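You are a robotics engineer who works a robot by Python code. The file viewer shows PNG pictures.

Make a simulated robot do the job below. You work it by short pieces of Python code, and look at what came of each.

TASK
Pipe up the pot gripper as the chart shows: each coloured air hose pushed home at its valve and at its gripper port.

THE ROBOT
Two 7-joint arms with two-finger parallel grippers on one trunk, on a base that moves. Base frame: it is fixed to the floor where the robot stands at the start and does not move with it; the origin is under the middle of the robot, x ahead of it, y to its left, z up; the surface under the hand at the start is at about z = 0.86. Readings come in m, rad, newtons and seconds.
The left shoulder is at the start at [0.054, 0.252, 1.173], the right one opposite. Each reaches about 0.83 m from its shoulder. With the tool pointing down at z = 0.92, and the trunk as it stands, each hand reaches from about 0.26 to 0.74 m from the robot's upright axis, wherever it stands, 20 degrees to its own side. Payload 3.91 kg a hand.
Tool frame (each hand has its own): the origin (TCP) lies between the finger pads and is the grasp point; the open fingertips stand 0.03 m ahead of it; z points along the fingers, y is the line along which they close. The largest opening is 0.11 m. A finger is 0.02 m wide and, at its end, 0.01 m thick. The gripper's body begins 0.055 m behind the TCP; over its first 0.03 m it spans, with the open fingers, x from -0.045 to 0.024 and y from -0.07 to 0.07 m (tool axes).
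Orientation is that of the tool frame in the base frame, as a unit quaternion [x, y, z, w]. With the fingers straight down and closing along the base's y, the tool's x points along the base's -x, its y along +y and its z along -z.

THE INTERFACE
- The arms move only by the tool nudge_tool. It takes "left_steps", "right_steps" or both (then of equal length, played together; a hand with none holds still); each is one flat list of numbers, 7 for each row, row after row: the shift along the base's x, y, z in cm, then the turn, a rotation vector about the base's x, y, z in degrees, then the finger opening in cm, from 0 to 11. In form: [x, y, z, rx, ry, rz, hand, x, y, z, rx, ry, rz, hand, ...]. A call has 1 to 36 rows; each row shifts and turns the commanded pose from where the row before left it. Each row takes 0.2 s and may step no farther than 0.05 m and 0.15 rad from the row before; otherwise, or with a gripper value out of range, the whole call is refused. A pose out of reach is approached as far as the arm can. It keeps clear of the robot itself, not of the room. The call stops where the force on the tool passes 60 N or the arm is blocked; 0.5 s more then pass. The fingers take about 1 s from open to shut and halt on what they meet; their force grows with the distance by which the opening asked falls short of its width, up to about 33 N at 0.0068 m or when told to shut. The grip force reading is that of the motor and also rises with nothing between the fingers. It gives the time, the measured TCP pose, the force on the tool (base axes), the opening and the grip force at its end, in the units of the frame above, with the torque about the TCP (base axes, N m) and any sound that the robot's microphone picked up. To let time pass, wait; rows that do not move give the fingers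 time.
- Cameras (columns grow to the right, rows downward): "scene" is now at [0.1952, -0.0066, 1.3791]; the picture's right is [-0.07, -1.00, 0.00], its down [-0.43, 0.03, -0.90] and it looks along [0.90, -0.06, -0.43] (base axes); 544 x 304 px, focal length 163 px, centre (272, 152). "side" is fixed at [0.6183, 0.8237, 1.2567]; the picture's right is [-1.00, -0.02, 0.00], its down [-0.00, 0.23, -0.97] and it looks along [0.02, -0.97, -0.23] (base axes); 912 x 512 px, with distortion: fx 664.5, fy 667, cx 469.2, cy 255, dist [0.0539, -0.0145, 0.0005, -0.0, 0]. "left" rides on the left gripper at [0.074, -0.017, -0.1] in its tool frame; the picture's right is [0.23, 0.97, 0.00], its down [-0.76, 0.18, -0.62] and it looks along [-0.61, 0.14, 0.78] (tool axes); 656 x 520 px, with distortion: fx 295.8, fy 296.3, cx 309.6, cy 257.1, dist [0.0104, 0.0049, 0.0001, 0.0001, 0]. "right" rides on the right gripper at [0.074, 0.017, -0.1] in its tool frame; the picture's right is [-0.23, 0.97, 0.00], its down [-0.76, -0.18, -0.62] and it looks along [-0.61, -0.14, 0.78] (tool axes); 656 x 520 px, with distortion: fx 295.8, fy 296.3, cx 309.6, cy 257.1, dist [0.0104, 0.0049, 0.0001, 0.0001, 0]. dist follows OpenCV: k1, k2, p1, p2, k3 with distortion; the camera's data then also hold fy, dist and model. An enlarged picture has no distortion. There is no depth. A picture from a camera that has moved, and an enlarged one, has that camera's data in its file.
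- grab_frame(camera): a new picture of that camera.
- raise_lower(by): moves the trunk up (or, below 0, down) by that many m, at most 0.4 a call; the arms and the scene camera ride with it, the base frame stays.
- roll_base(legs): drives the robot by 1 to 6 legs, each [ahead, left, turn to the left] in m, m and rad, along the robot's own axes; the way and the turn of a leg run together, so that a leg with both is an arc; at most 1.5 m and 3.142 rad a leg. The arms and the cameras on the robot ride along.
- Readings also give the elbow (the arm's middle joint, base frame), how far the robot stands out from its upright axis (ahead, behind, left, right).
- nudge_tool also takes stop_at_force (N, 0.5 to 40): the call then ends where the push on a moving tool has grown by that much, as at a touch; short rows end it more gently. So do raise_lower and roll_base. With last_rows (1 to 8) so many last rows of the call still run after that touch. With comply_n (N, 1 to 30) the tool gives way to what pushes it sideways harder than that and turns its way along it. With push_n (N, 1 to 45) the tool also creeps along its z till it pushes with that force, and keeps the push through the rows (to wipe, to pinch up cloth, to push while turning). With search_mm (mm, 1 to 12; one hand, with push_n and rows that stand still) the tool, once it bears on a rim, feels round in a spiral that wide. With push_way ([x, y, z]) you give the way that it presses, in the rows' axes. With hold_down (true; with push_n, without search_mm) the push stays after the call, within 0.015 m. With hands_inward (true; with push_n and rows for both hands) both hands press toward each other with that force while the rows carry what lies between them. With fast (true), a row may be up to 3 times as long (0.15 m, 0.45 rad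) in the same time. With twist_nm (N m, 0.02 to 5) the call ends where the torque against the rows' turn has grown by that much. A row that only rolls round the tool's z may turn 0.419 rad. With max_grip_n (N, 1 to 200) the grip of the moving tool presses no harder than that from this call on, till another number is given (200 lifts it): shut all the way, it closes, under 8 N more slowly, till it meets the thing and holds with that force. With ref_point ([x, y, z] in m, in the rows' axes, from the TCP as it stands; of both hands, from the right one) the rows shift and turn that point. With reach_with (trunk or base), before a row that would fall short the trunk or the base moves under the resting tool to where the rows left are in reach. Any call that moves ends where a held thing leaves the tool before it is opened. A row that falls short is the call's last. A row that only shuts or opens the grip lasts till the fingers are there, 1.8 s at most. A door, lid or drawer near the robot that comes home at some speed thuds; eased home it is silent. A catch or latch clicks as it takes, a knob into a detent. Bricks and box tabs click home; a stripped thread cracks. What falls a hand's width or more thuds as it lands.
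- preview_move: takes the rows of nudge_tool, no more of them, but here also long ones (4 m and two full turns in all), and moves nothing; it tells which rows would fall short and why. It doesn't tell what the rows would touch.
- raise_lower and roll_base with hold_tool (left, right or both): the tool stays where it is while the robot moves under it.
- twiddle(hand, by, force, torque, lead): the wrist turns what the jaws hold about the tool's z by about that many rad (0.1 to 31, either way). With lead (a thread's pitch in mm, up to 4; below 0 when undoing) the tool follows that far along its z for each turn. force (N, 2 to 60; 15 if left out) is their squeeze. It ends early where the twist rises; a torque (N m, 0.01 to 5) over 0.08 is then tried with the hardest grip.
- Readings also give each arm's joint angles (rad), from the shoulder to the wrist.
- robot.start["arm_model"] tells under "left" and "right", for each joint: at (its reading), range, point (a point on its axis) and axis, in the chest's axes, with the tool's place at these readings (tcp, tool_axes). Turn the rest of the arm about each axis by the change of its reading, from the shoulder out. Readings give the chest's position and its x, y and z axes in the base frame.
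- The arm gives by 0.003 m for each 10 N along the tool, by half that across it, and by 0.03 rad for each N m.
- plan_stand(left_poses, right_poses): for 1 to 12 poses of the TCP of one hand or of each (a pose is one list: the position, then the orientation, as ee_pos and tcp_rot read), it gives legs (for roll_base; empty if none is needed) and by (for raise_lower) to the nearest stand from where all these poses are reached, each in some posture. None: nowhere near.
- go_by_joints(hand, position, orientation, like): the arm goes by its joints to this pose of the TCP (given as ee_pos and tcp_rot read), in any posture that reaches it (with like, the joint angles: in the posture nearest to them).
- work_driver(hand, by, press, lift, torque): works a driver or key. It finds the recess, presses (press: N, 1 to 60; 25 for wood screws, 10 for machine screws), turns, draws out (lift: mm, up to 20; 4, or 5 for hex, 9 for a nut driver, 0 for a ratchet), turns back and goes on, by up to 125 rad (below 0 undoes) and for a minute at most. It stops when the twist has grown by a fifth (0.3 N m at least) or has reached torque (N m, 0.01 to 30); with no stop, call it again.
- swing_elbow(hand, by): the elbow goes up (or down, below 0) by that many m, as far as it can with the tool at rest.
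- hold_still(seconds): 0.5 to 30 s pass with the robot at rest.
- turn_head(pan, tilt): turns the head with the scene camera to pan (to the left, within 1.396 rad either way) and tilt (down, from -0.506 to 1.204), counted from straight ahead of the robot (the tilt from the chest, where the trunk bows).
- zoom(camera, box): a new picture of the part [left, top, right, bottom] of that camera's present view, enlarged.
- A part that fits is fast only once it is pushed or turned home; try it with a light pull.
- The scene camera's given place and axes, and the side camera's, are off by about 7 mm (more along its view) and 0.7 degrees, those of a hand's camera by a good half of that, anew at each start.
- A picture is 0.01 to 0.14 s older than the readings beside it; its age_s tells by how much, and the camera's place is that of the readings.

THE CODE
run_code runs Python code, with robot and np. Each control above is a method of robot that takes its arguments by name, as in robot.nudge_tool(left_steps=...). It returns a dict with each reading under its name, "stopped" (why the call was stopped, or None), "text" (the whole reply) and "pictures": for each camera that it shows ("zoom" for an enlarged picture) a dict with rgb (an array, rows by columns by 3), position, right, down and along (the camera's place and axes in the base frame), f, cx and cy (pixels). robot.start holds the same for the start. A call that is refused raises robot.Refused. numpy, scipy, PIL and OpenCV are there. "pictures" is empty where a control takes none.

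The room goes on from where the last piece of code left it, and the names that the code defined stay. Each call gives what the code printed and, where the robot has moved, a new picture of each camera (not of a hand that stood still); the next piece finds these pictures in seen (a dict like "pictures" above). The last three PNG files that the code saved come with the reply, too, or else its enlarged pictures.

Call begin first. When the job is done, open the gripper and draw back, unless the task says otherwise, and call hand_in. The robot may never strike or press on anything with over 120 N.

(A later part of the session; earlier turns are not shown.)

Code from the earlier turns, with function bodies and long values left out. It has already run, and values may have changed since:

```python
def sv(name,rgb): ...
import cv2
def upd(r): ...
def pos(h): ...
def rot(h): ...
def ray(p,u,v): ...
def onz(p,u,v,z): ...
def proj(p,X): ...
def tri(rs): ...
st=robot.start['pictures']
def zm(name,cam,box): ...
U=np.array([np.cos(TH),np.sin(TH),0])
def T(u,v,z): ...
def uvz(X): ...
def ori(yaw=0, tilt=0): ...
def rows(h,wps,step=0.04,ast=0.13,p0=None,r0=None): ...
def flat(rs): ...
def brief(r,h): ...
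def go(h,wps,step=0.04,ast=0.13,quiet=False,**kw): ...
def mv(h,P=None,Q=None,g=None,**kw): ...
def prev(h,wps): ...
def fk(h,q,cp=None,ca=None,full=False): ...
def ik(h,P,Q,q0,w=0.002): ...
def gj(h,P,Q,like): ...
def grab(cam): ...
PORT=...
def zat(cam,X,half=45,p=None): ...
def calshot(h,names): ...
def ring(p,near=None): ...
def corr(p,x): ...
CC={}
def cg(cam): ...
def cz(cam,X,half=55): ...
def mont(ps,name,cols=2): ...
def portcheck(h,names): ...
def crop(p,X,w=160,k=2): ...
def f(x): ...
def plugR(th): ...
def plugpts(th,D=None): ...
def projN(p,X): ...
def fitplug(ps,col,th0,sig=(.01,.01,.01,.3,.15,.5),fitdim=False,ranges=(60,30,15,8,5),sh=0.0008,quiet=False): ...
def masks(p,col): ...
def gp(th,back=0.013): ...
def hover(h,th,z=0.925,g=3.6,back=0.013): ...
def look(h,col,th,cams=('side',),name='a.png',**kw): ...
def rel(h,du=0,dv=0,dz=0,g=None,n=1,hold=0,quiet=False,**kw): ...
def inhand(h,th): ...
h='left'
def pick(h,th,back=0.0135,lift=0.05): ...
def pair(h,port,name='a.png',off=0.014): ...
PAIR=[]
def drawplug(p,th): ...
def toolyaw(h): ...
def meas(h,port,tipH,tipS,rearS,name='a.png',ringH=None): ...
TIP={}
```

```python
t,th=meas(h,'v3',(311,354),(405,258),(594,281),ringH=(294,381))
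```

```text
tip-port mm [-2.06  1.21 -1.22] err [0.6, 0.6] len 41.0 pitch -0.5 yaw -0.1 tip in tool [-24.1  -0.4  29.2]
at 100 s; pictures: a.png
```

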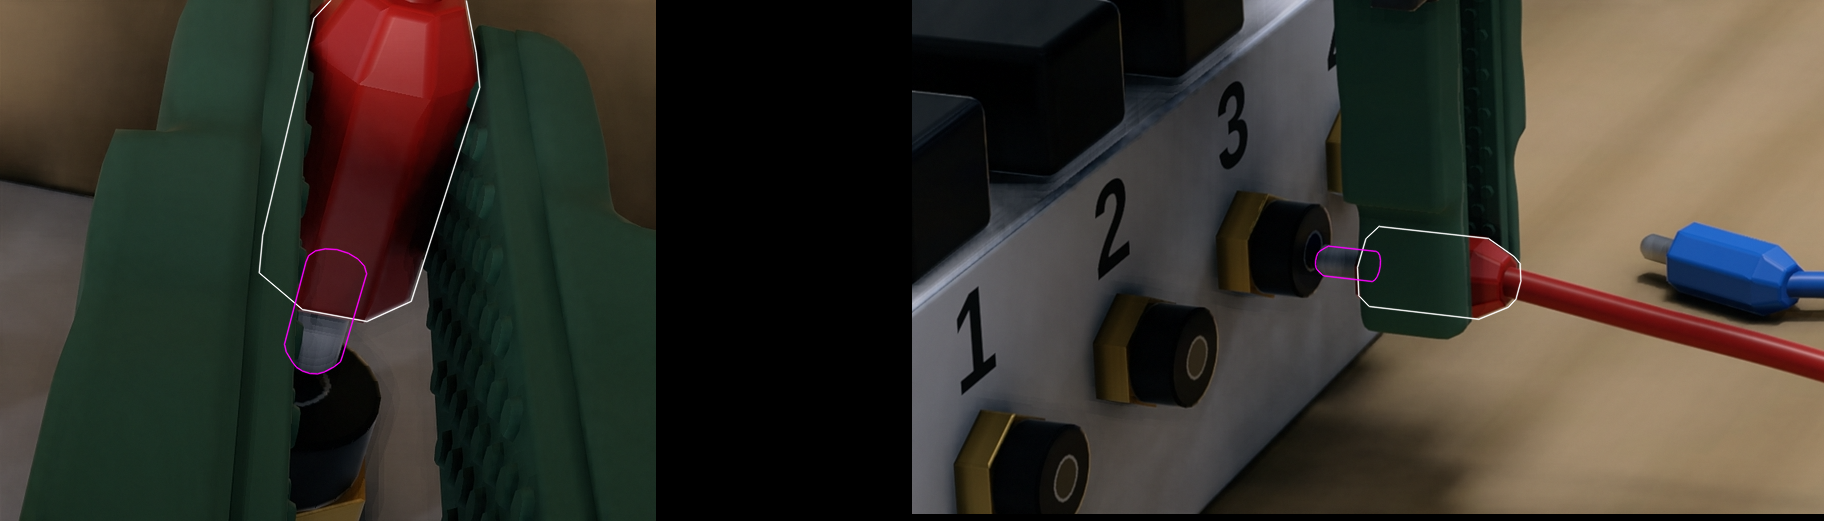

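```python
rel(h,dv=-0.0009,dz=0.001,hold=2)
def feed(h,n,step=0.002,fmax=10):
    for i in range(n):
        r=rel(h,du=step,hold=3,quiet=True); F=uvz(np.array(r[h+'_wrist_force']))
        ex=[l for l in r['text'].split('\n') if 'sound' in l.lower() or 'click' in l.lower() or 'heard' in l.lower() or 'stopped' in l]
        print(i,np.round(uvz(pos(h))*1000,1),'F',np.round(F,1),'Tq',np.round(uvz(np.array(r[h+'_ft_torque'])),2),r[h+'_grip_width'],ex)
        if np.linalg.norm(F)>fmax or r['stopped']: break
    return r
r=feed(h,7,fmax=8); print(r['text'])
pair(h,'v3',off=0.0)
```

```text
left t 100.4 uvz [0.7502 0.2376 0.9337] yaw/tilt/roll [-0.1  0.  -0.2] F [ 0.   0.  -0.2] w 0.014 gf 33.7 stop None
0 [751.7 238.2 933.2] F [ 0.2 -0.6  0.7] Tq [-0.01  0.01  0.  ] 0.014 []
1 [753.4 237.9 933.5] F [-1.5 -0.6 -2.1] Tq [ 0.01  0.04 -0.01] 0.014 []
2 [754.7 238.6 934.5] F [-2.4 -0.  -2.7] Tq [-0.03  0.15 -0.02] 0.014 []
3 [757.6 237.8 933.2] F [-2.5 -0.  -1.1] Tq [0.01 0.09 0.01] 0.014 []
4 [756.8 238.1 933.7] F [-5.7 -0.1 -2.5] Tq [-0.04  0.21  0.03] 0.014 []
5 [759.  238.8 932.6] F [-9.4 -0.  -1.3] Tq [ 0.01  0.23 -0.03] 0.014 []
time_s: 105.8
left_ee_pos: [0.7927, 0.069, 0.9326]
left_tcp_rot: [0.11, 0.994, -0.001, -0.005]
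left_wrist_force: [-9.2, 2.0, -1.3]
left_mean force: [-8.52, 2.16, -1.98]
left_ft_torque: [0.06, 0.22, -0.03]
left_grip_width: 0.014
left_finger_force: 32.5
left_joint angles: [1.876, 0.372, -1.613, 1.009, 1.555, -1.48, 0.634]
left_elbow: [0.5733, 0.278, 1.1544]
right_ee_pos: [0.4212, -0.3173, 1.0277]
right_tcp_rot: [0.626, 0.78, -0.001, 0.0]
right_wrist_force: [-0.2, 0.1, 0.0]
right_mean force: [0.15, 0.03, -0.14]
right_ft_torque: [-0.02, -0.01, 0.0]
right_grip_width: 0.0139
right_finger_force: 33.3
right_joint angles: [2.217, 1.155, -1.728, 2.349, -1.438, 1.557, -0.82]
right_elbow: [0.226, -0.5548, 1.2157]
left joints allow a turn about the tool's z of: [3.491, -2.269]
trunk travel left (down, up): [-0.439, 0.075]
robot x, y, heading: [0.1342, 0.021, -0.212]
stands out: [0.685, 0.28, 0.414, 0.61]
chest position: [0.1688, 0.0142, 1.1887]
chest axes: [[0.9058, -0.1975, -0.3749], [0.213, 0.9771, 0.0], [0.3663, -0.0798, 0.9271]]
head pan, tilt: [0.0, 0.552]
left t 106.3 uvz [0.759  0.2388 0.9326] yaw/tilt/roll [-0.1 -0.6 -0.2] F [-9.4  0.1 -1.7] w 0.014 gf 33.0 stop None
port at [301.2 360.4] ring None
port at [418.4 253.1] ring (array([302.315 , 359.6492]), 37.79851531982422, 44.13331604003906)
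at 106 s; pictures: scene, left, side, a.png
```

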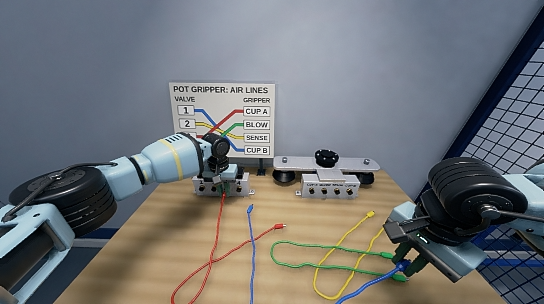

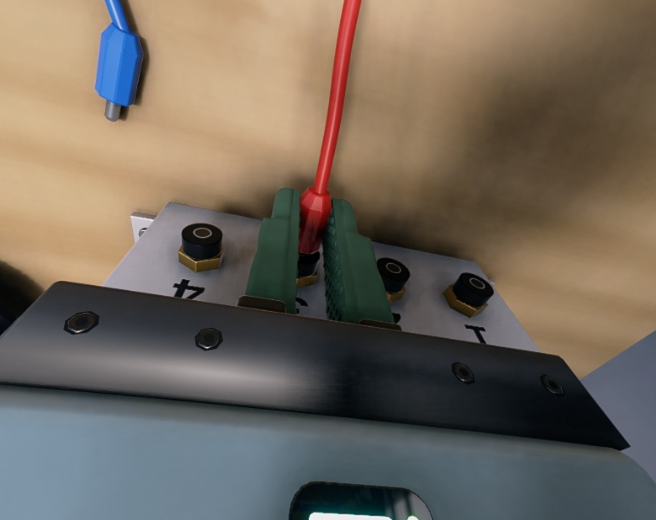

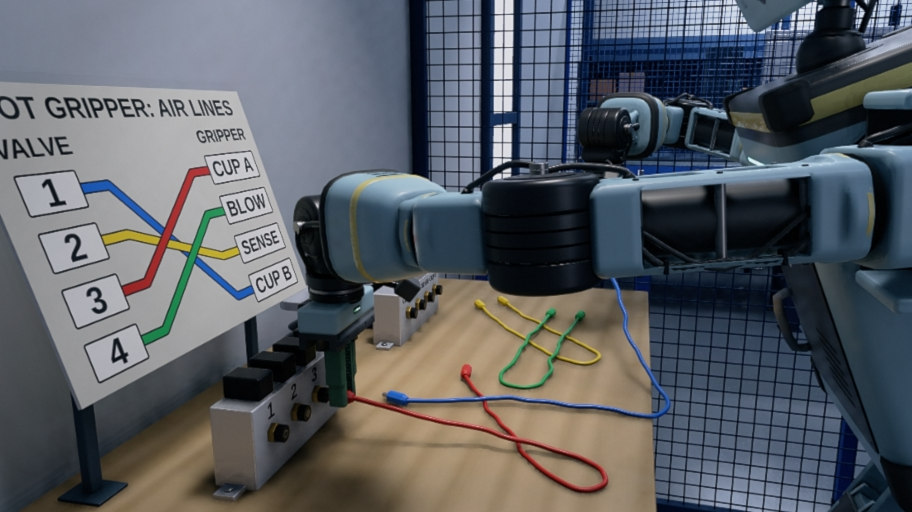

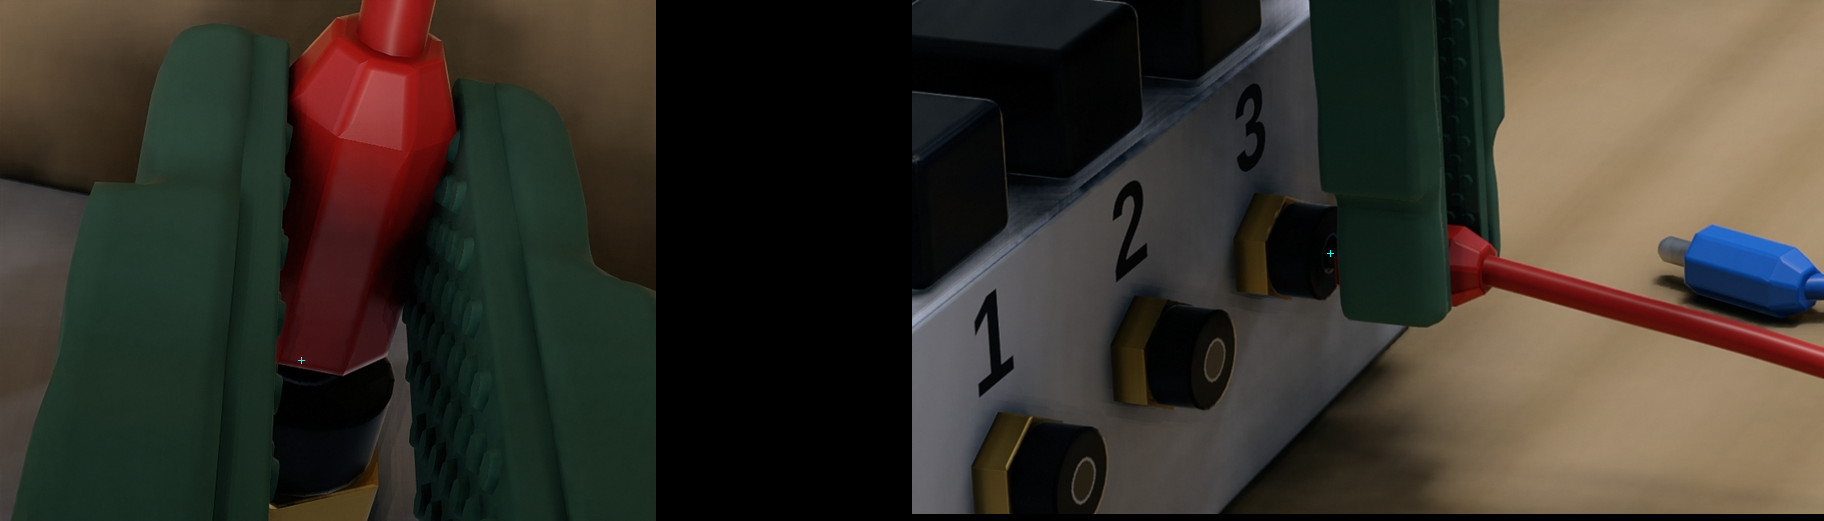

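```python
def feed(h,n,step=0.002,fmax=10,comp=True):
    dv=dz=0
    for i in range(n):
        r=rel(h,du=step,dv=dv,dz=dz,hold=3,quiet=True); F=uvz(np.array(r.get(h+'_mean force',r[h+'_wrist_force'])))
        ex=[l for l in r['text'].split('\n') if not(l.startswith('left') or l.startswith('right') or l.split(':')[0] in('time_s','trunk travel left (down, up)','robot x, y, heading','stands out','chest position','chest axes','head pan, tilt'))]
        print(i,np.round(uvz(pos(h))*1000,1),'F',np.round(F,1),'Tq',np.round(uvz(np.array(r[h+'_ft_torque'])),2),r[h+'_grip_width'],ex)
        if comp: dv=np.clip(F[1]*0.0001,-.0004,.0004); dz=np.clip(F[2]*0.00015,-.0004,.0004)
        if np.linalg.norm(F)>fmax or r['stopped'] or ex: break
    return r
r=feed(h,8,step=0.0015,fmax=22)
pair(h,'v3',off=0.0)
```

```text
0 [759.9 239.2 934.5] F [-10.9   0.7  -1.7] Tq [-0.01  0.25  0.02] 0.014 []
1 [761.5 238.1 933.5] F [-10.8   0.3  -0.2] Tq [0.01 0.19 0.04] 0.014 []
2 [764.3 237.4 934. ] F [-9.  -1.2 -0.5] Tq [-0.03  0.25 -0.06] 0.014 ['heard: snap']
left t 109.5 uvz [0.7643 0.2374 0.934 ] yaw/tilt/roll [-0.4 -0.4 -0.2] F [-9.6 -1.2 -1.5] w 0.014 gf 33.0 stop None
port at [301.2 364.6] ring None
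port at [418.4 253.1] ring (array([302.3032, 359.6728]), 37.74284744262695, 44.1070671081543)
at 110 s; pictures: scene, left, side, a.png
```

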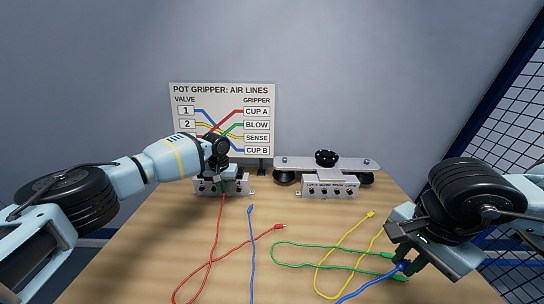

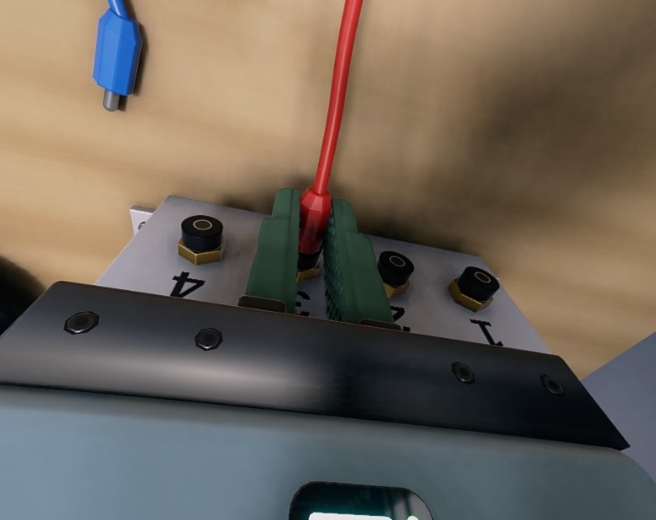

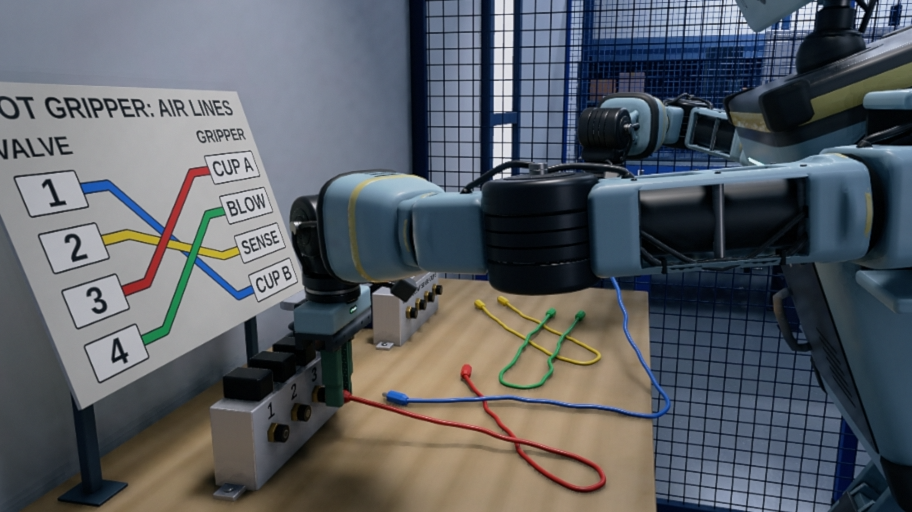

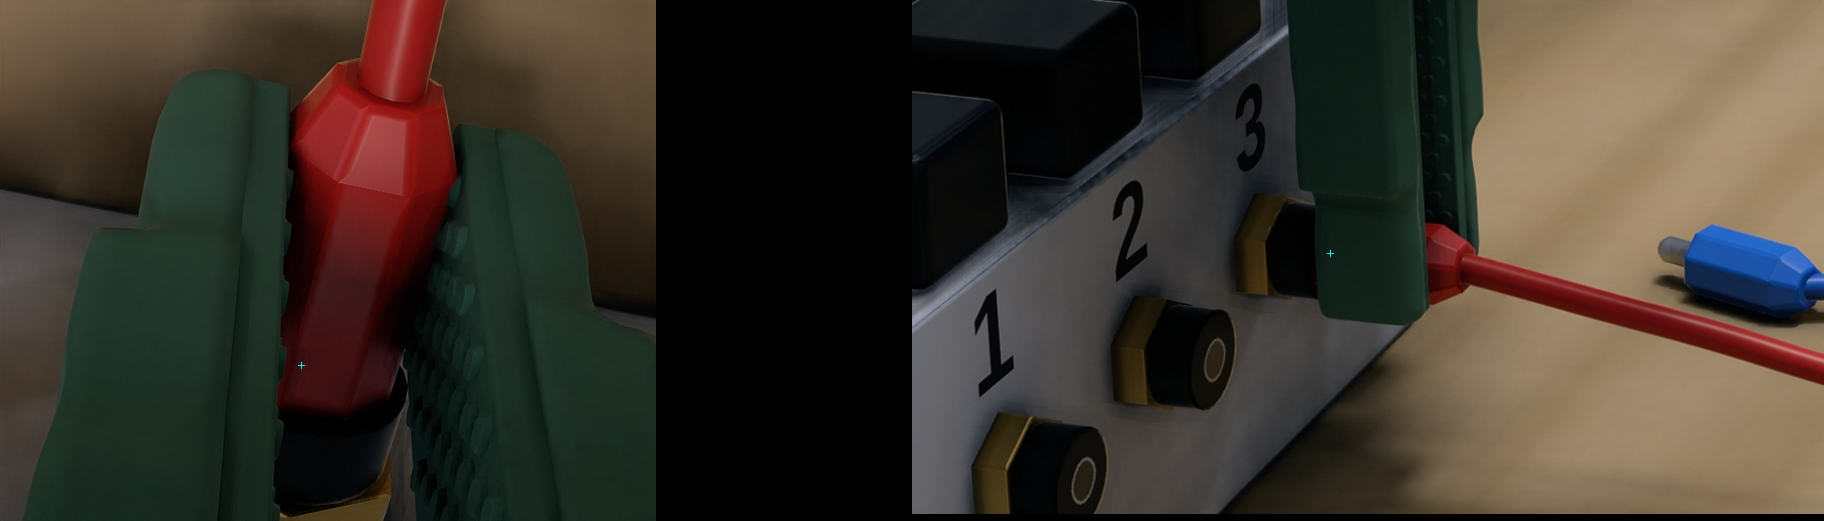

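```python
r=feed(h,4,step=0.001,fmax=15)
def rearu(port):
    p=cz('side',PORT[port]-U*0.008,76); return p
pA=rearu('v3')
def tug(h,fpull=5,step=0.001,n=10):
    for i in range(n):
        r=rel(h,du=-step,hold=3,quiet=True); F=uvz(np.array(r.get(h+'_mean force',r[h+'_wrist_force'])))
        ex=[l for l in r['text'].split('\n') if 'heard' in l or 'stopped' in l]
        print('tug',np.round(uvz(pos(h))*1000,1),np.round(F,1),ex)
        if F[0]>fpull: break
    return F
tug(h); pB=rearu('v3'); mont([pA,pB],'a.png')
```

```text
0 [764.4 237.5 934. ] F [-9.7 -0.9  0. ] Tq [-0.03  0.22 -0.02] 0.014 []
1 [764.5 237.5 934. ] F [-12.9  -0.8  -0.1] Tq [-0.05  0.27 -0.02] 0.014 []
2 [764.7 237.4 934.1] F [-16.5   0.6   0.2] Tq [-0.03  0.29 -0.02] 0.014 []
tug [764.7 237.4 934.1] [-16.4   0.4   0.2] []
tug [764.6 237.4 934.1] [-13.    0.1  -1.9] []
tug [764.6 237.4 934. ] [-10.1  -1.2  -2.6] []
tug [764.5 237.4 933.9] [-8.2  0.2 -0.8] []
tug [764.5 237.4 933.9] [-5.8  0.2 -0.5] []
tug [764.3 237.4 933.8] [-0.8 -2.  -1.1] []
tug [764.2 237.4 933.7] [ 2.2 -1.5 -0.5] []
tug [764.2 237.2 933.7] [ 4.7 -1.7 -0.4] []
tug [764.1 237.2 933.7] [ 7.1 -2.1 -0.5] []
at 121 s; pictures: scene, side, a.png
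```

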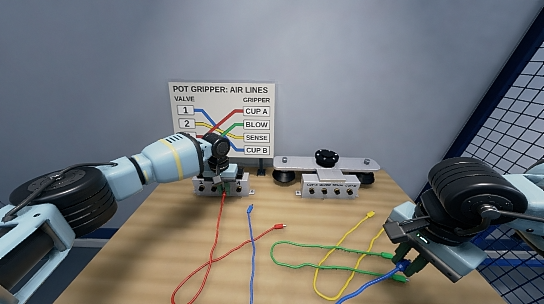

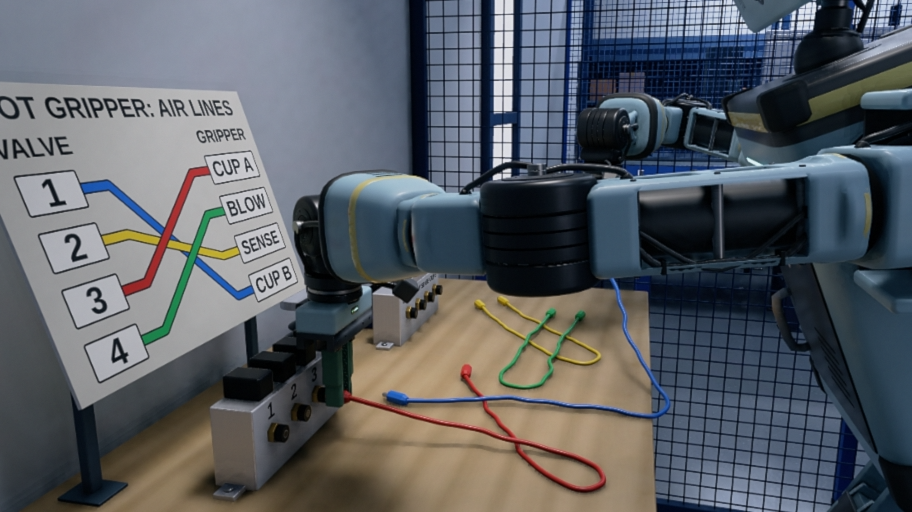

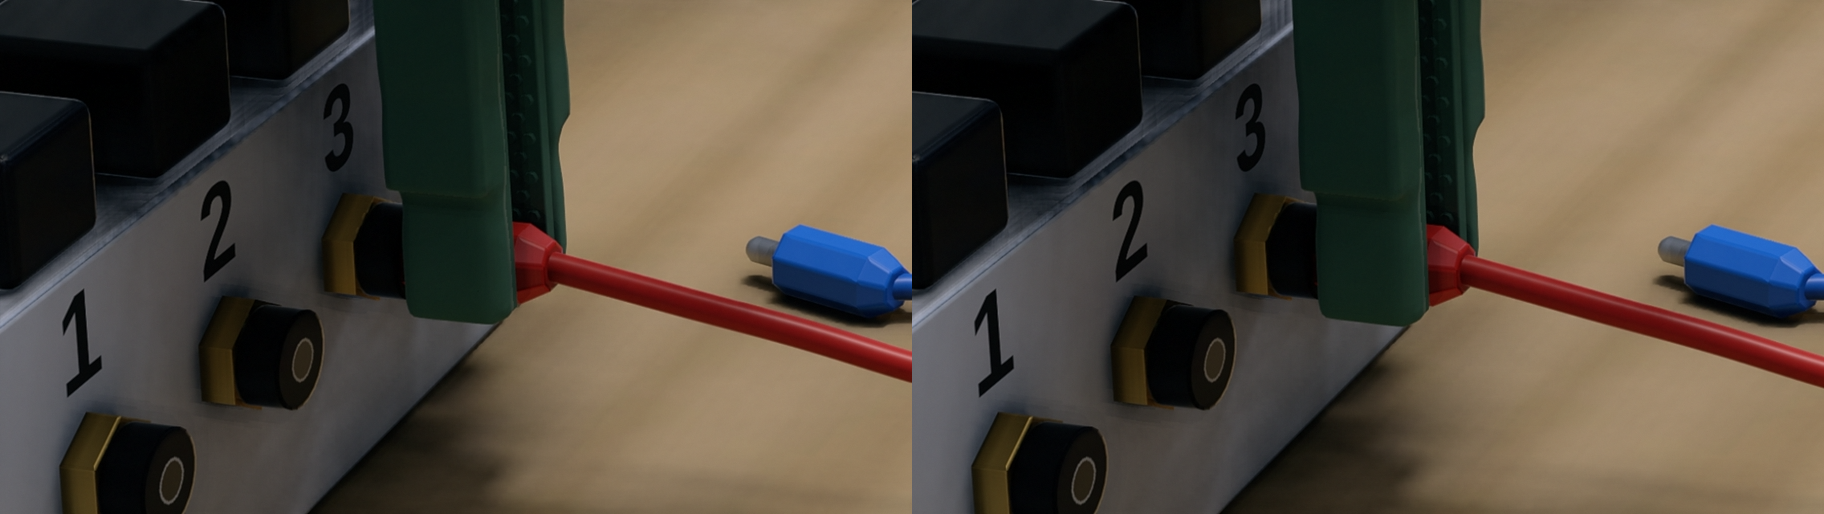

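```python
def release(h,back=0.003,up=0.07):
    rel(h,du=back,hold=3)
    rel(h,g=3.2,hold=3,quiet=True)
    rel(h,du=-0.008,dz=0.02,n=3,quiet=True); rel(h,du=-0.02,dz=up-0.02,n=3,hold=1)
release(h)
pz=cz('side',PORT['v3']-U*0.01,76)
mv(h,T(0.70,0.13,0.985),ori(0),3.6)
p=cg(h); ps=cg('side')
sv('b.png',pz['rgb'])
```

```text
left t 121.4 uvz [0.7643 0.2372 0.9338] yaw/tilt/roll [-0.3 -0.3  0.3] F [-1.  -2.   0.1] w 0.014 gf 32.9 stop None
left t 124.6 uvz [0.7349 0.2393 1.004 ] yaw/tilt/roll [-0.3 -0.1  0.2] F [-0.2  0.1  0.6] w 0.0317 gf 0.1 stop None
left t 125.8 uvz [0.7016 0.1276 0.9823] yaw/tilt/roll [ 0.3 -0.1 -0.1] F [ 0.  -0.1  0.3] w 0.0356 gf 0.1 stop None
at 126 s; pictures: scene, left, side, b.png
```

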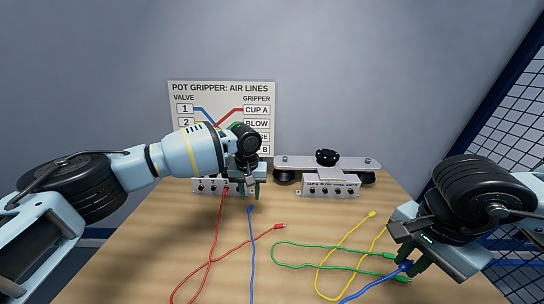

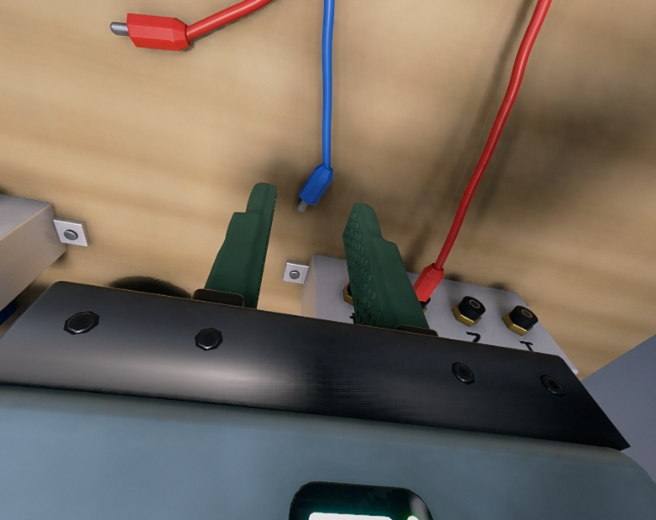

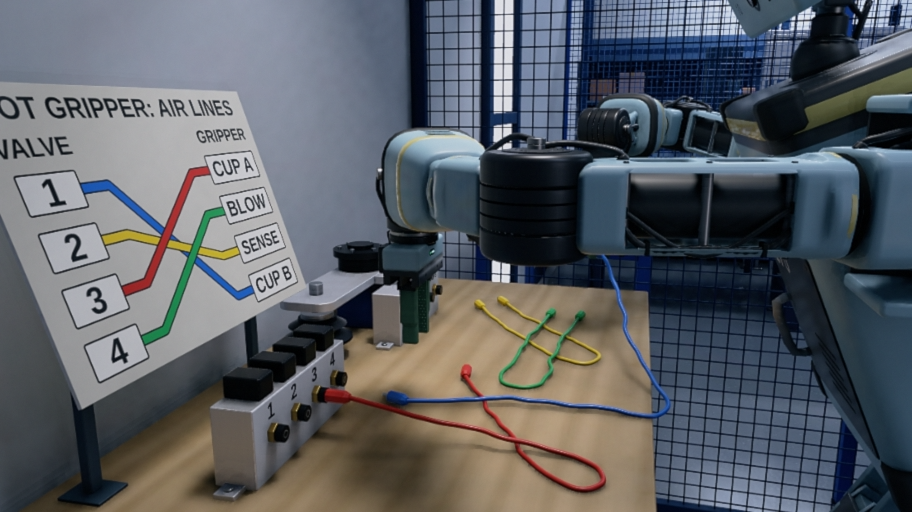

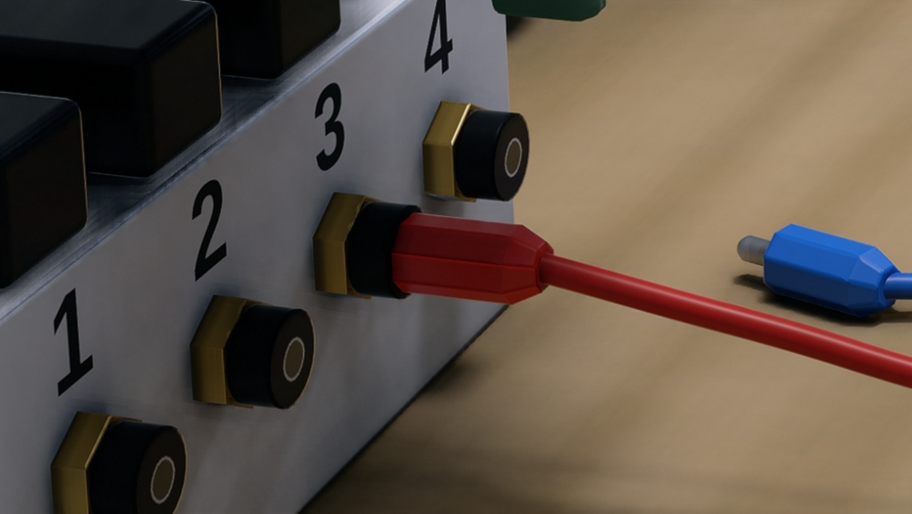

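```python
def init(p,tip,rear,z=0.8635,zt=None):
    t=uvz(onz(p,*tip,zt or z)); b=uvz(onz(p,*rear,z)); d=(t-b)/np.linalg.norm(t-b); m=(t+b)/2+d*0.009
    return np.r_[m,np.arctan2(d[1],d[0]),np.arcsin(d[2]),0]
thb2=init(p,(301,210),(326,168),zt=0.868); print(thb2)
thb2=look(h,'blue',thb2,name='b.png')
hover(h,thb2,z=0.93)
thb2=look(h,'blue',thb2)
```

```text
[ 0.7344  0.1347  0.8668 -0.2924  0.1178  0.    ]
plug face uvz [0.7351 0.1348 0.864 ] yaw/pitch/roll [-17.7  -0.5  -2.6] n [96, 71] sd [0.44 0.4  0.7 ] [0.3 0.6 2.2] shift [-0.  -0.1 -1.4  0.8] 
left t 128.1 uvz [0.7219 0.138  0.9312] yaw/tilt/roll [-17.9   0.1   0.1] F [-0.9  0.7 -0.9] w 0.0356 gf 0.1 stop None
plug face uvz [0.7353 0.1345 0.8638] yaw/pitch/roll [-18.   -0.3  -1.7] n [98, 84] sd [0.4 0.4 0.6] [0.2 0.7 1.2] shift [-0.1 -0.  -1.2  0.6]
at 129 s; pictures: scene, left, side, b.png, a.png
```

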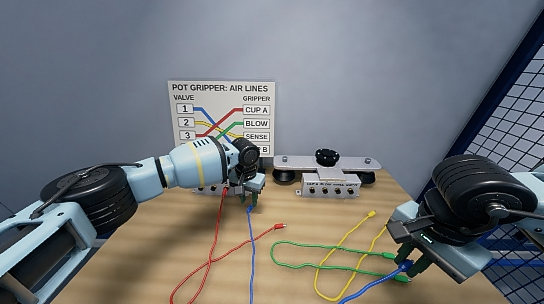

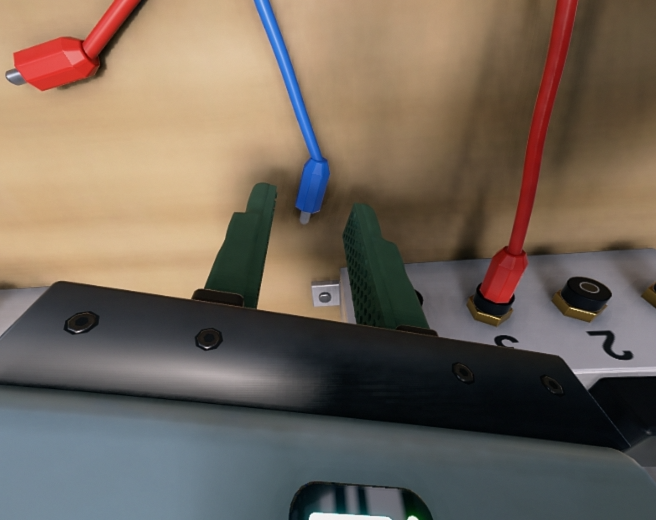

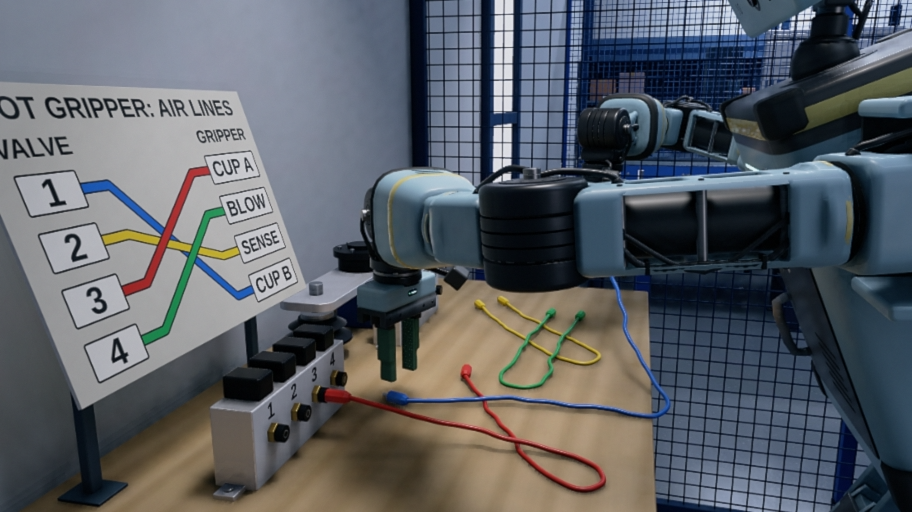

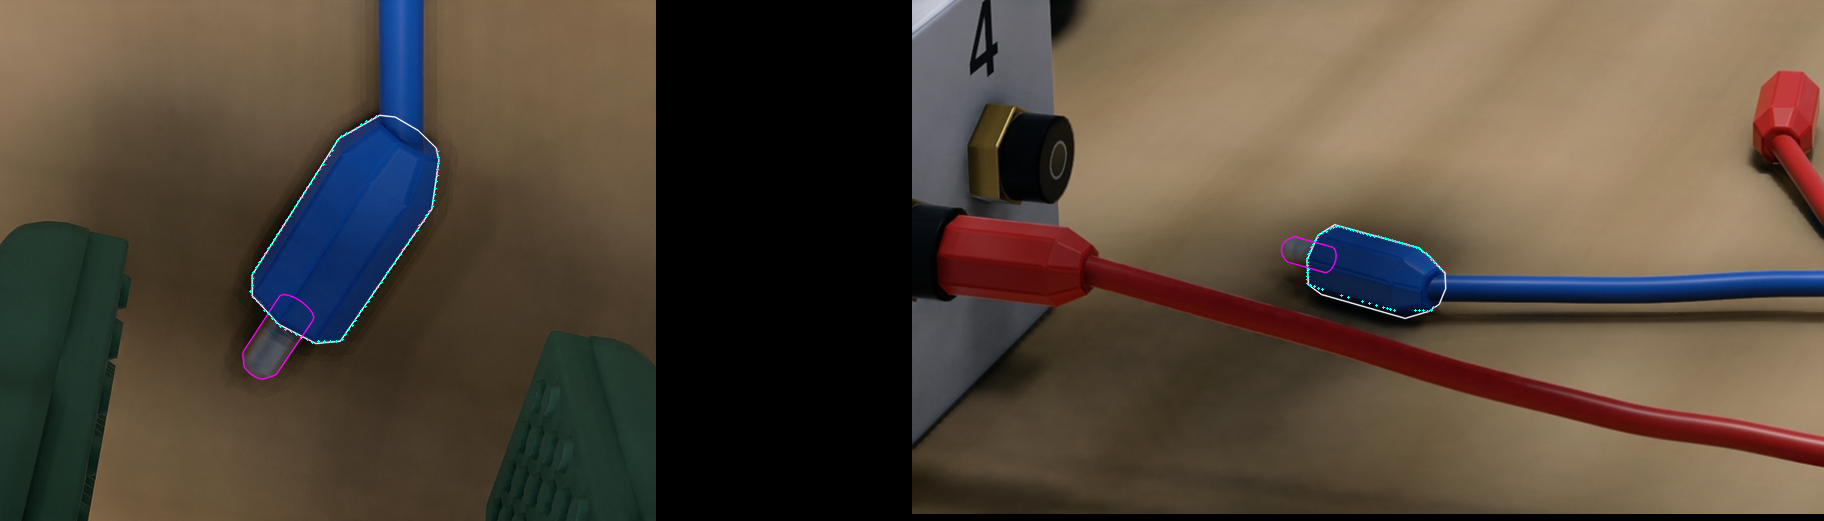

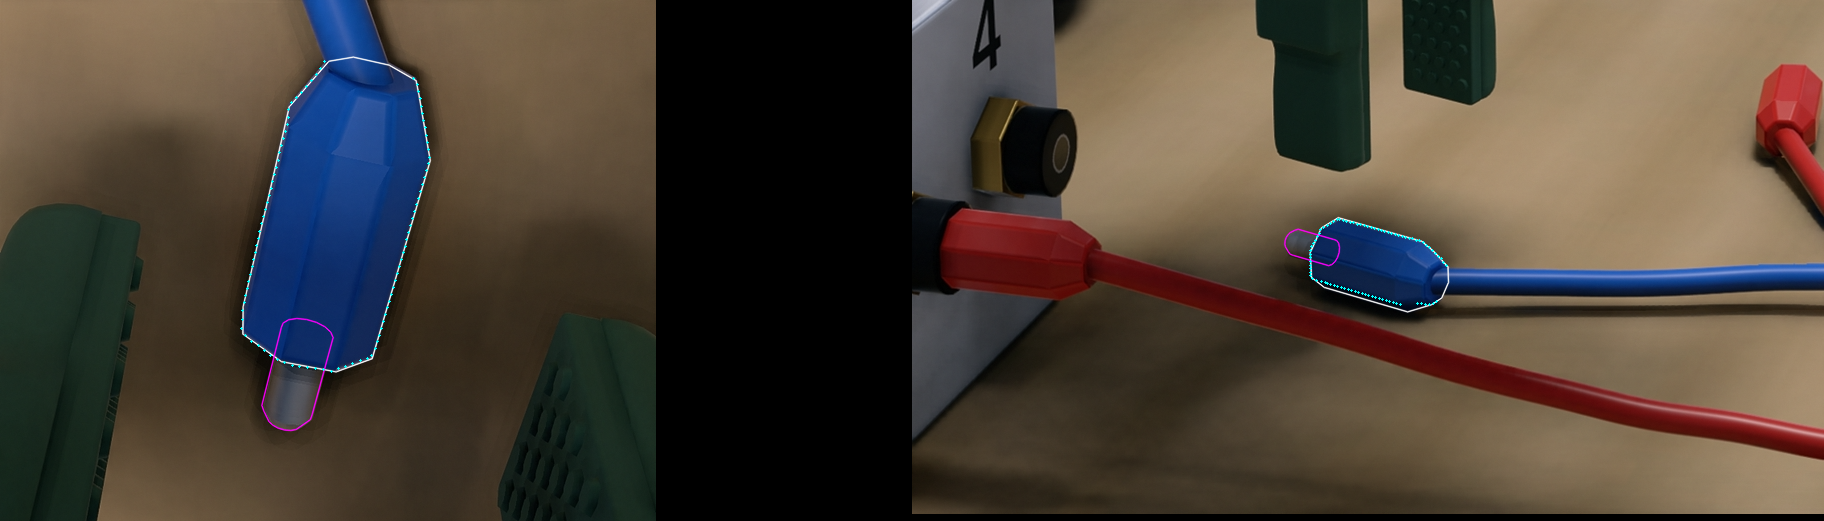

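```python
s0=corr(st['side'],CC['side'])
def plen(p,pts,z=0.861):
    X=np.array([onz(p,*q,z) for q in pts]); return np.linalg.norm(np.diff(X,axis=0),axis=1).sum()
print('blue',plen(s0,[(388,386),(440,401),(478,412),(530,429),(580,443),(612,450),(625,445),(624,435),(600,424),(560,411),(515,393),(490,386),(455,380),(420,374)]))
print('red',plen(s0,[(456,359),(450,378),(436,408),(417,431),(411,456),(420,466),(440,467),(462,457),(472,430),(474,408),(483,388),(493,360)]))
print('green',plen(s0,[(548,317),(530,333),(518,352),(502,374),(505,383),(525,387),(543,383),(552,368),(552,356),(562,335),(577,320)]))
print('yellow',plen(s0,[(484,308),(505,326),(528,338),(553,354),(580,362),(596,358),(597,351),(565,337),(545,325),(522,314),(507,303)]))
th=pick(h,thb2,lift=0.06)
mont([cz(h,gp(th,0.007),60),cz('side',gp(th),76)],'a.png')
```

```text
blue 0.7060994471154864
red 0.6809112118574473
green 0.6965861602646465
yellow 0.685576484399938
left t 131.2 uvz [0.7219 0.1395 0.8893] yaw/tilt/roll [-17.9   0.1   0. ] F [-0.5 -0.1  1.2] w 0.0356 gf 0.4 stop stopped in row 7 (left hand): the force on the tool changed by as much as was asked; the commanded pose now lies on the row's line, as far along as the tool got
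   ! stopped in row 7 (left hand): the force on the tool changed by as much as was asked; the commanded pose now lies on the row's line, as far along as the tool got
left t 132.8 uvz [0.722  0.1396 0.8893] yaw/tilt/roll [-17.9   0.1   0. ] F [0.3 0.2 0. ] w 0.0138 gf 33.0 stop None
left t 134.1 uvz [0.7211 0.1396 0.9493] yaw/tilt/roll [-17.9  -0.    0. ] F [ 0.2 -0.3  1.4] w 0.0138 gf 33.7 stop None
at 134 s; pictures: scene, left, side, a.png
```

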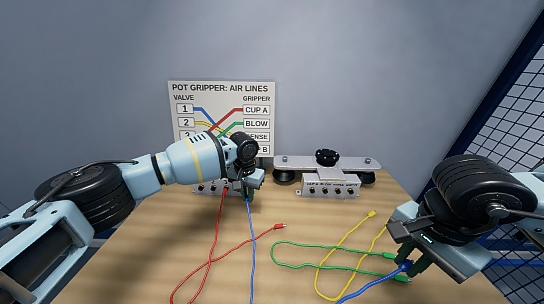

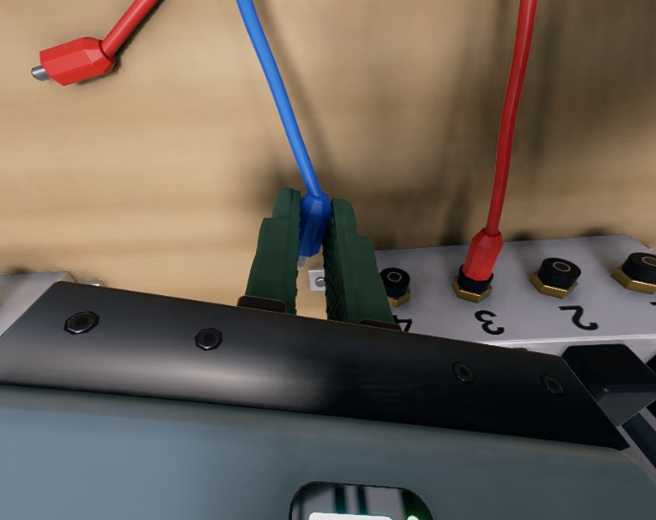

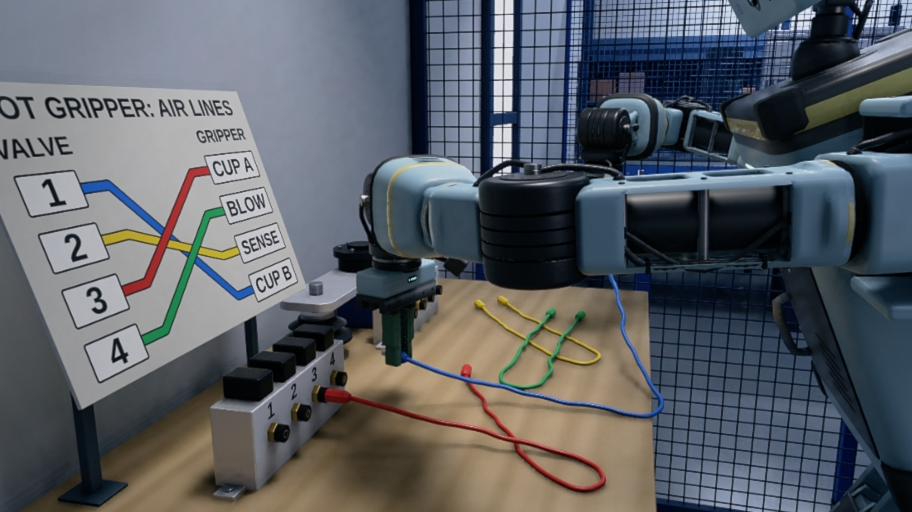

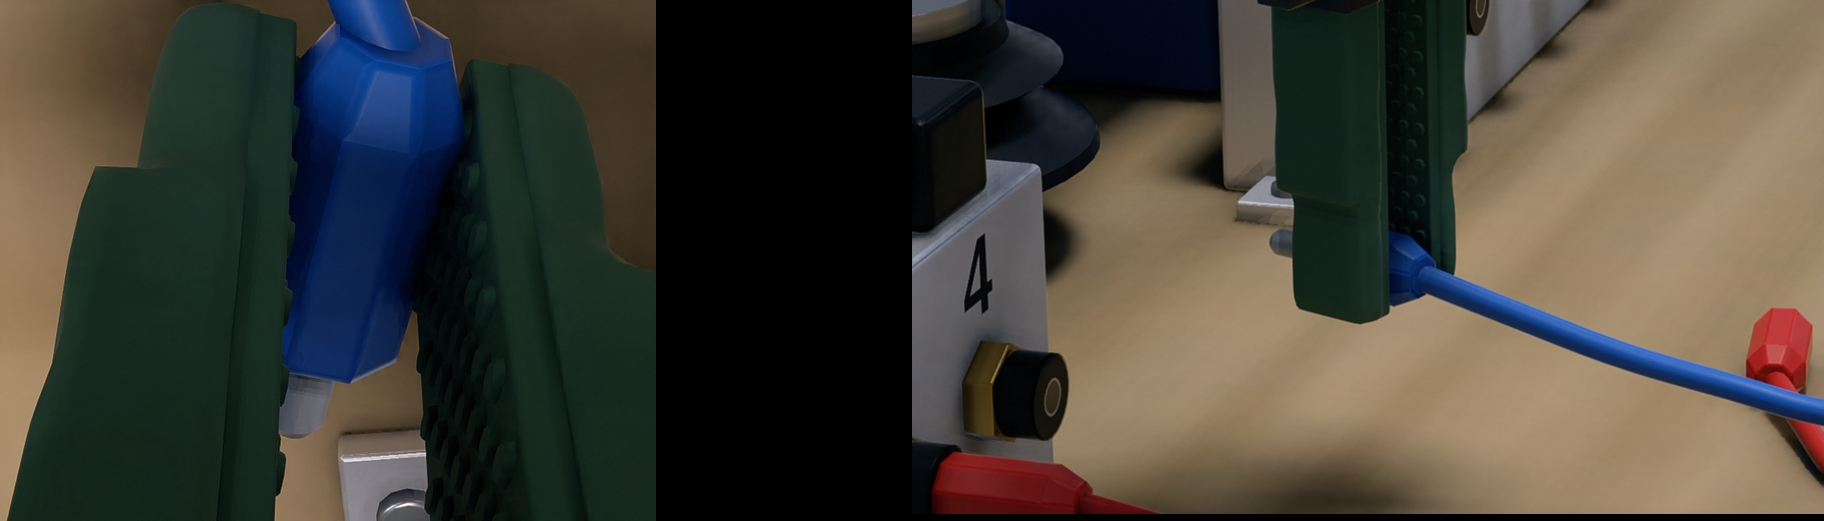

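```python
go('left',[(T(0.68,0.16,1.06),ori(0),0)],step=0.02,quiet=True)
go('right',[(T(0.55,-0.21,1.10),ori(-45),0)],step=0.02)
go('left',[(T(0.67,0.25,1.12),ori(0),0),(T(0.69,0.335,1.05),ori(0),0)],step=0.02)
sv('b.png',grab('side')['rgb'])
go('left',[(T(0.72,0.3383,0.96),ori(0),0),(T(0.739,0.3378,0.9325),ori(0),0),(None,None,0)],step=0.015)
pair('left','v1')
```

```text
right t 137.5 uvz [ 0.5495 -0.212   1.099 ] yaw/tilt/roll [-45.2   0.2   0.1] F [ 0.5  0.3 -0.3] w 0.0139 gf 32.8 stop None
left t 140.3 uvz [0.6915 0.3336 1.0524] yaw/tilt/roll [-0.   0.1 -0.1] F [ 0.6  0.7 -0.1] w 0.0138 gf 33.4 stop None
left t 143.1 uvz [0.7377 0.3395 0.9297] yaw/tilt/roll [ 0.1 -0.2  0.4] F [-1.7  0.1 -0.5] w 0.0138 gf 32.7 stop None
left t 143.7 uvz [0.7374 0.3394 0.9299] yaw/tilt/roll [ 0.1 -0.2  0.4] F [-1.  -0.5 -0.7] w 0.0138 gf 33.1 stop None
port at [274.3 453.3] ring None
port at [343.5 242.3] ring (array([343.3701, 242.4881]), 41.099151611328125, 47.81645202636719)
at 144 s; pictures: scene, right, left, side, b.png, a.png
```

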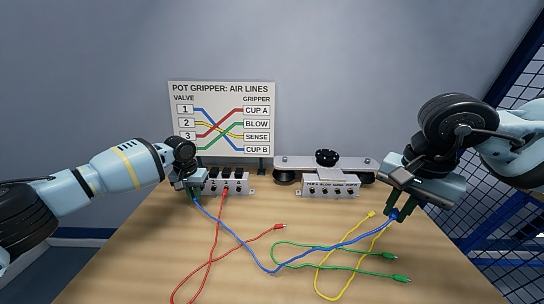

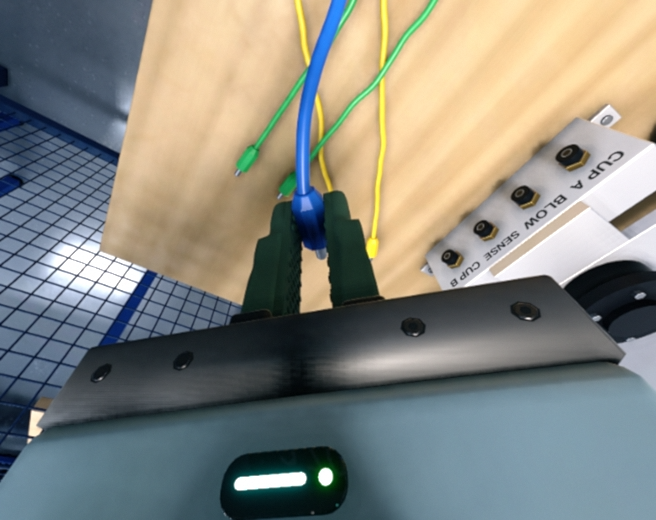

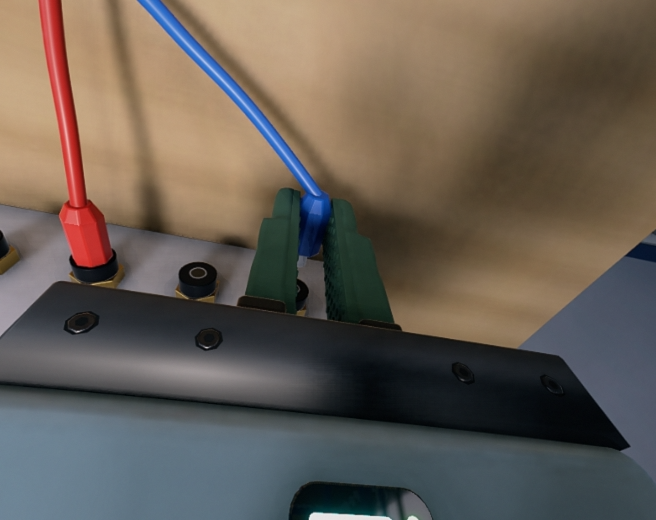

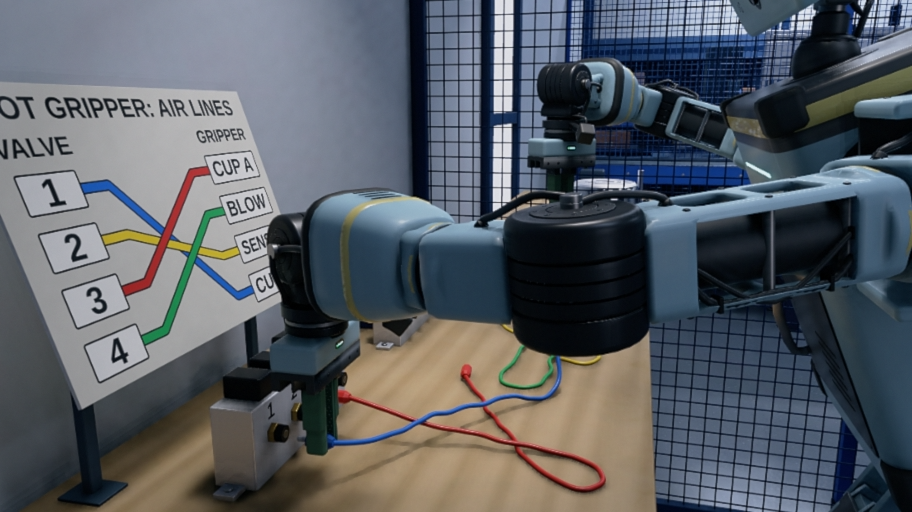

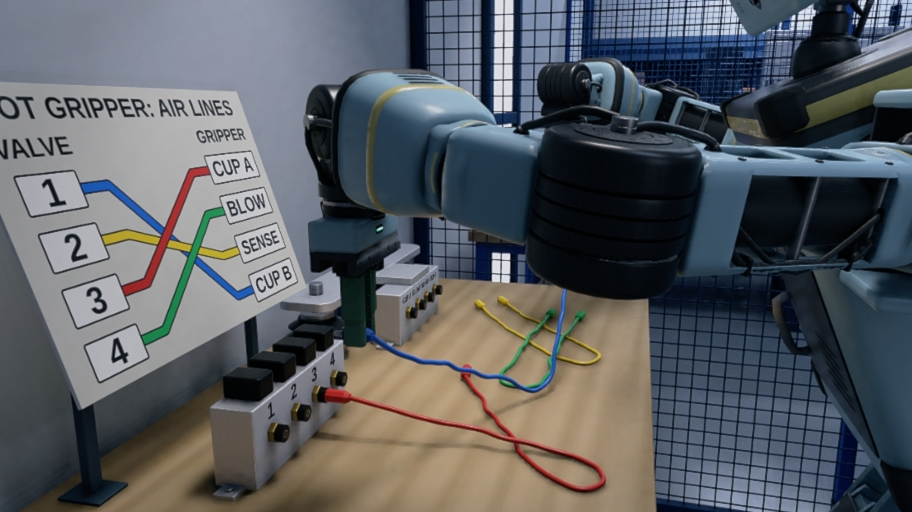

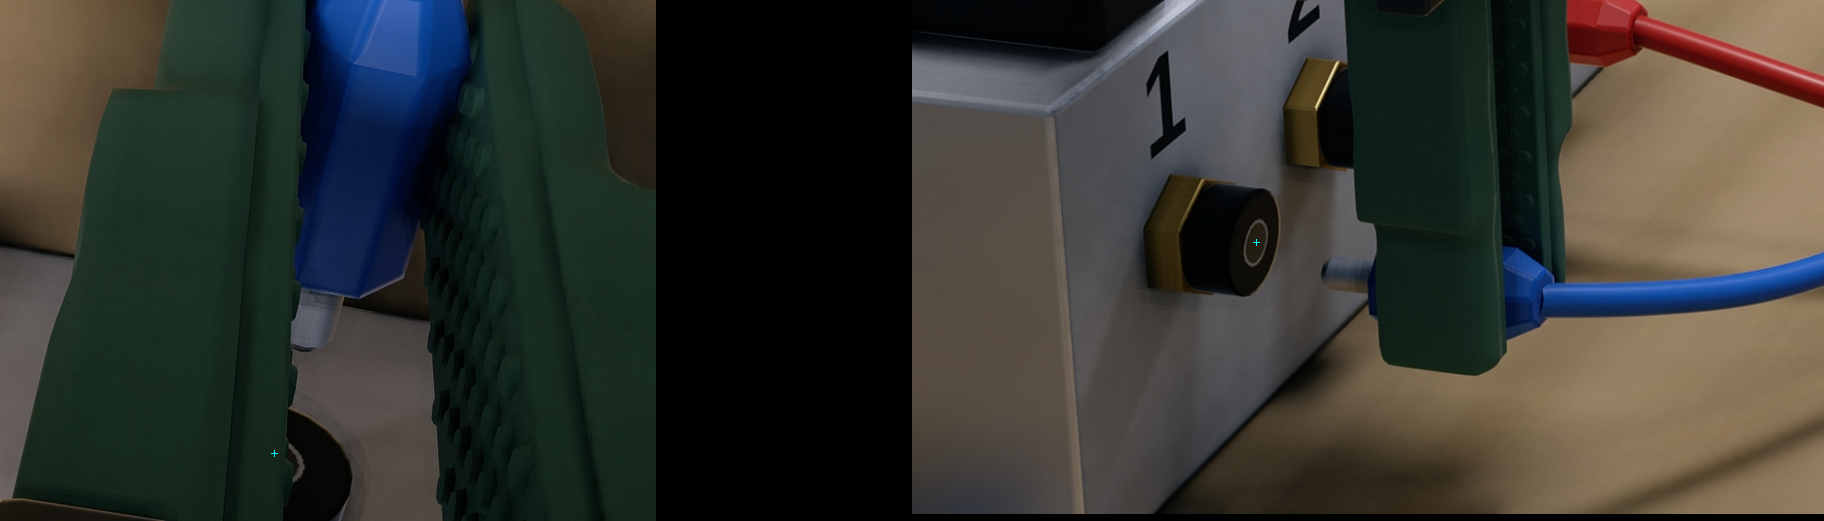

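```python
h='left'
t,th=meas(h,'v1',(305,331),(414,272),(631,300),ringH=(271,461),name='b.png')
d=uvz(PORT['v1']-t)
rel(h,du=d[0]-0.004,dv=d[1],dz=d[2],n=3,hold=2)
pair(h,'v1',off=0.004)
```

```text
tip-port mm [-14.36   0.46  -3.91] err [0.4, 0.4] len 41.9 pitch -0.7 yaw 0.1 tip in tool [-25.7  -0.9  28.7]
left t 144.7 uvz [0.7477 0.3382 0.9333] yaw/tilt/roll [ 0.1 -0.2  0.4] F [-0.4 -0.6 -0.1] w 0.0138 gf 33.5 stop None
left t 145.3 uvz [0.7477 0.3384 0.9332] yaw/tilt/roll [ 0.1 -0.2  0.4] F [-1.2 -0.2  0.3] w 0.0138 gf 33.1 stop None
port at [294.9 382.3] ring None
port at [394.1 249.2] ring None
at 145 s; pictures: scene, left, side, b.png, a.png
```

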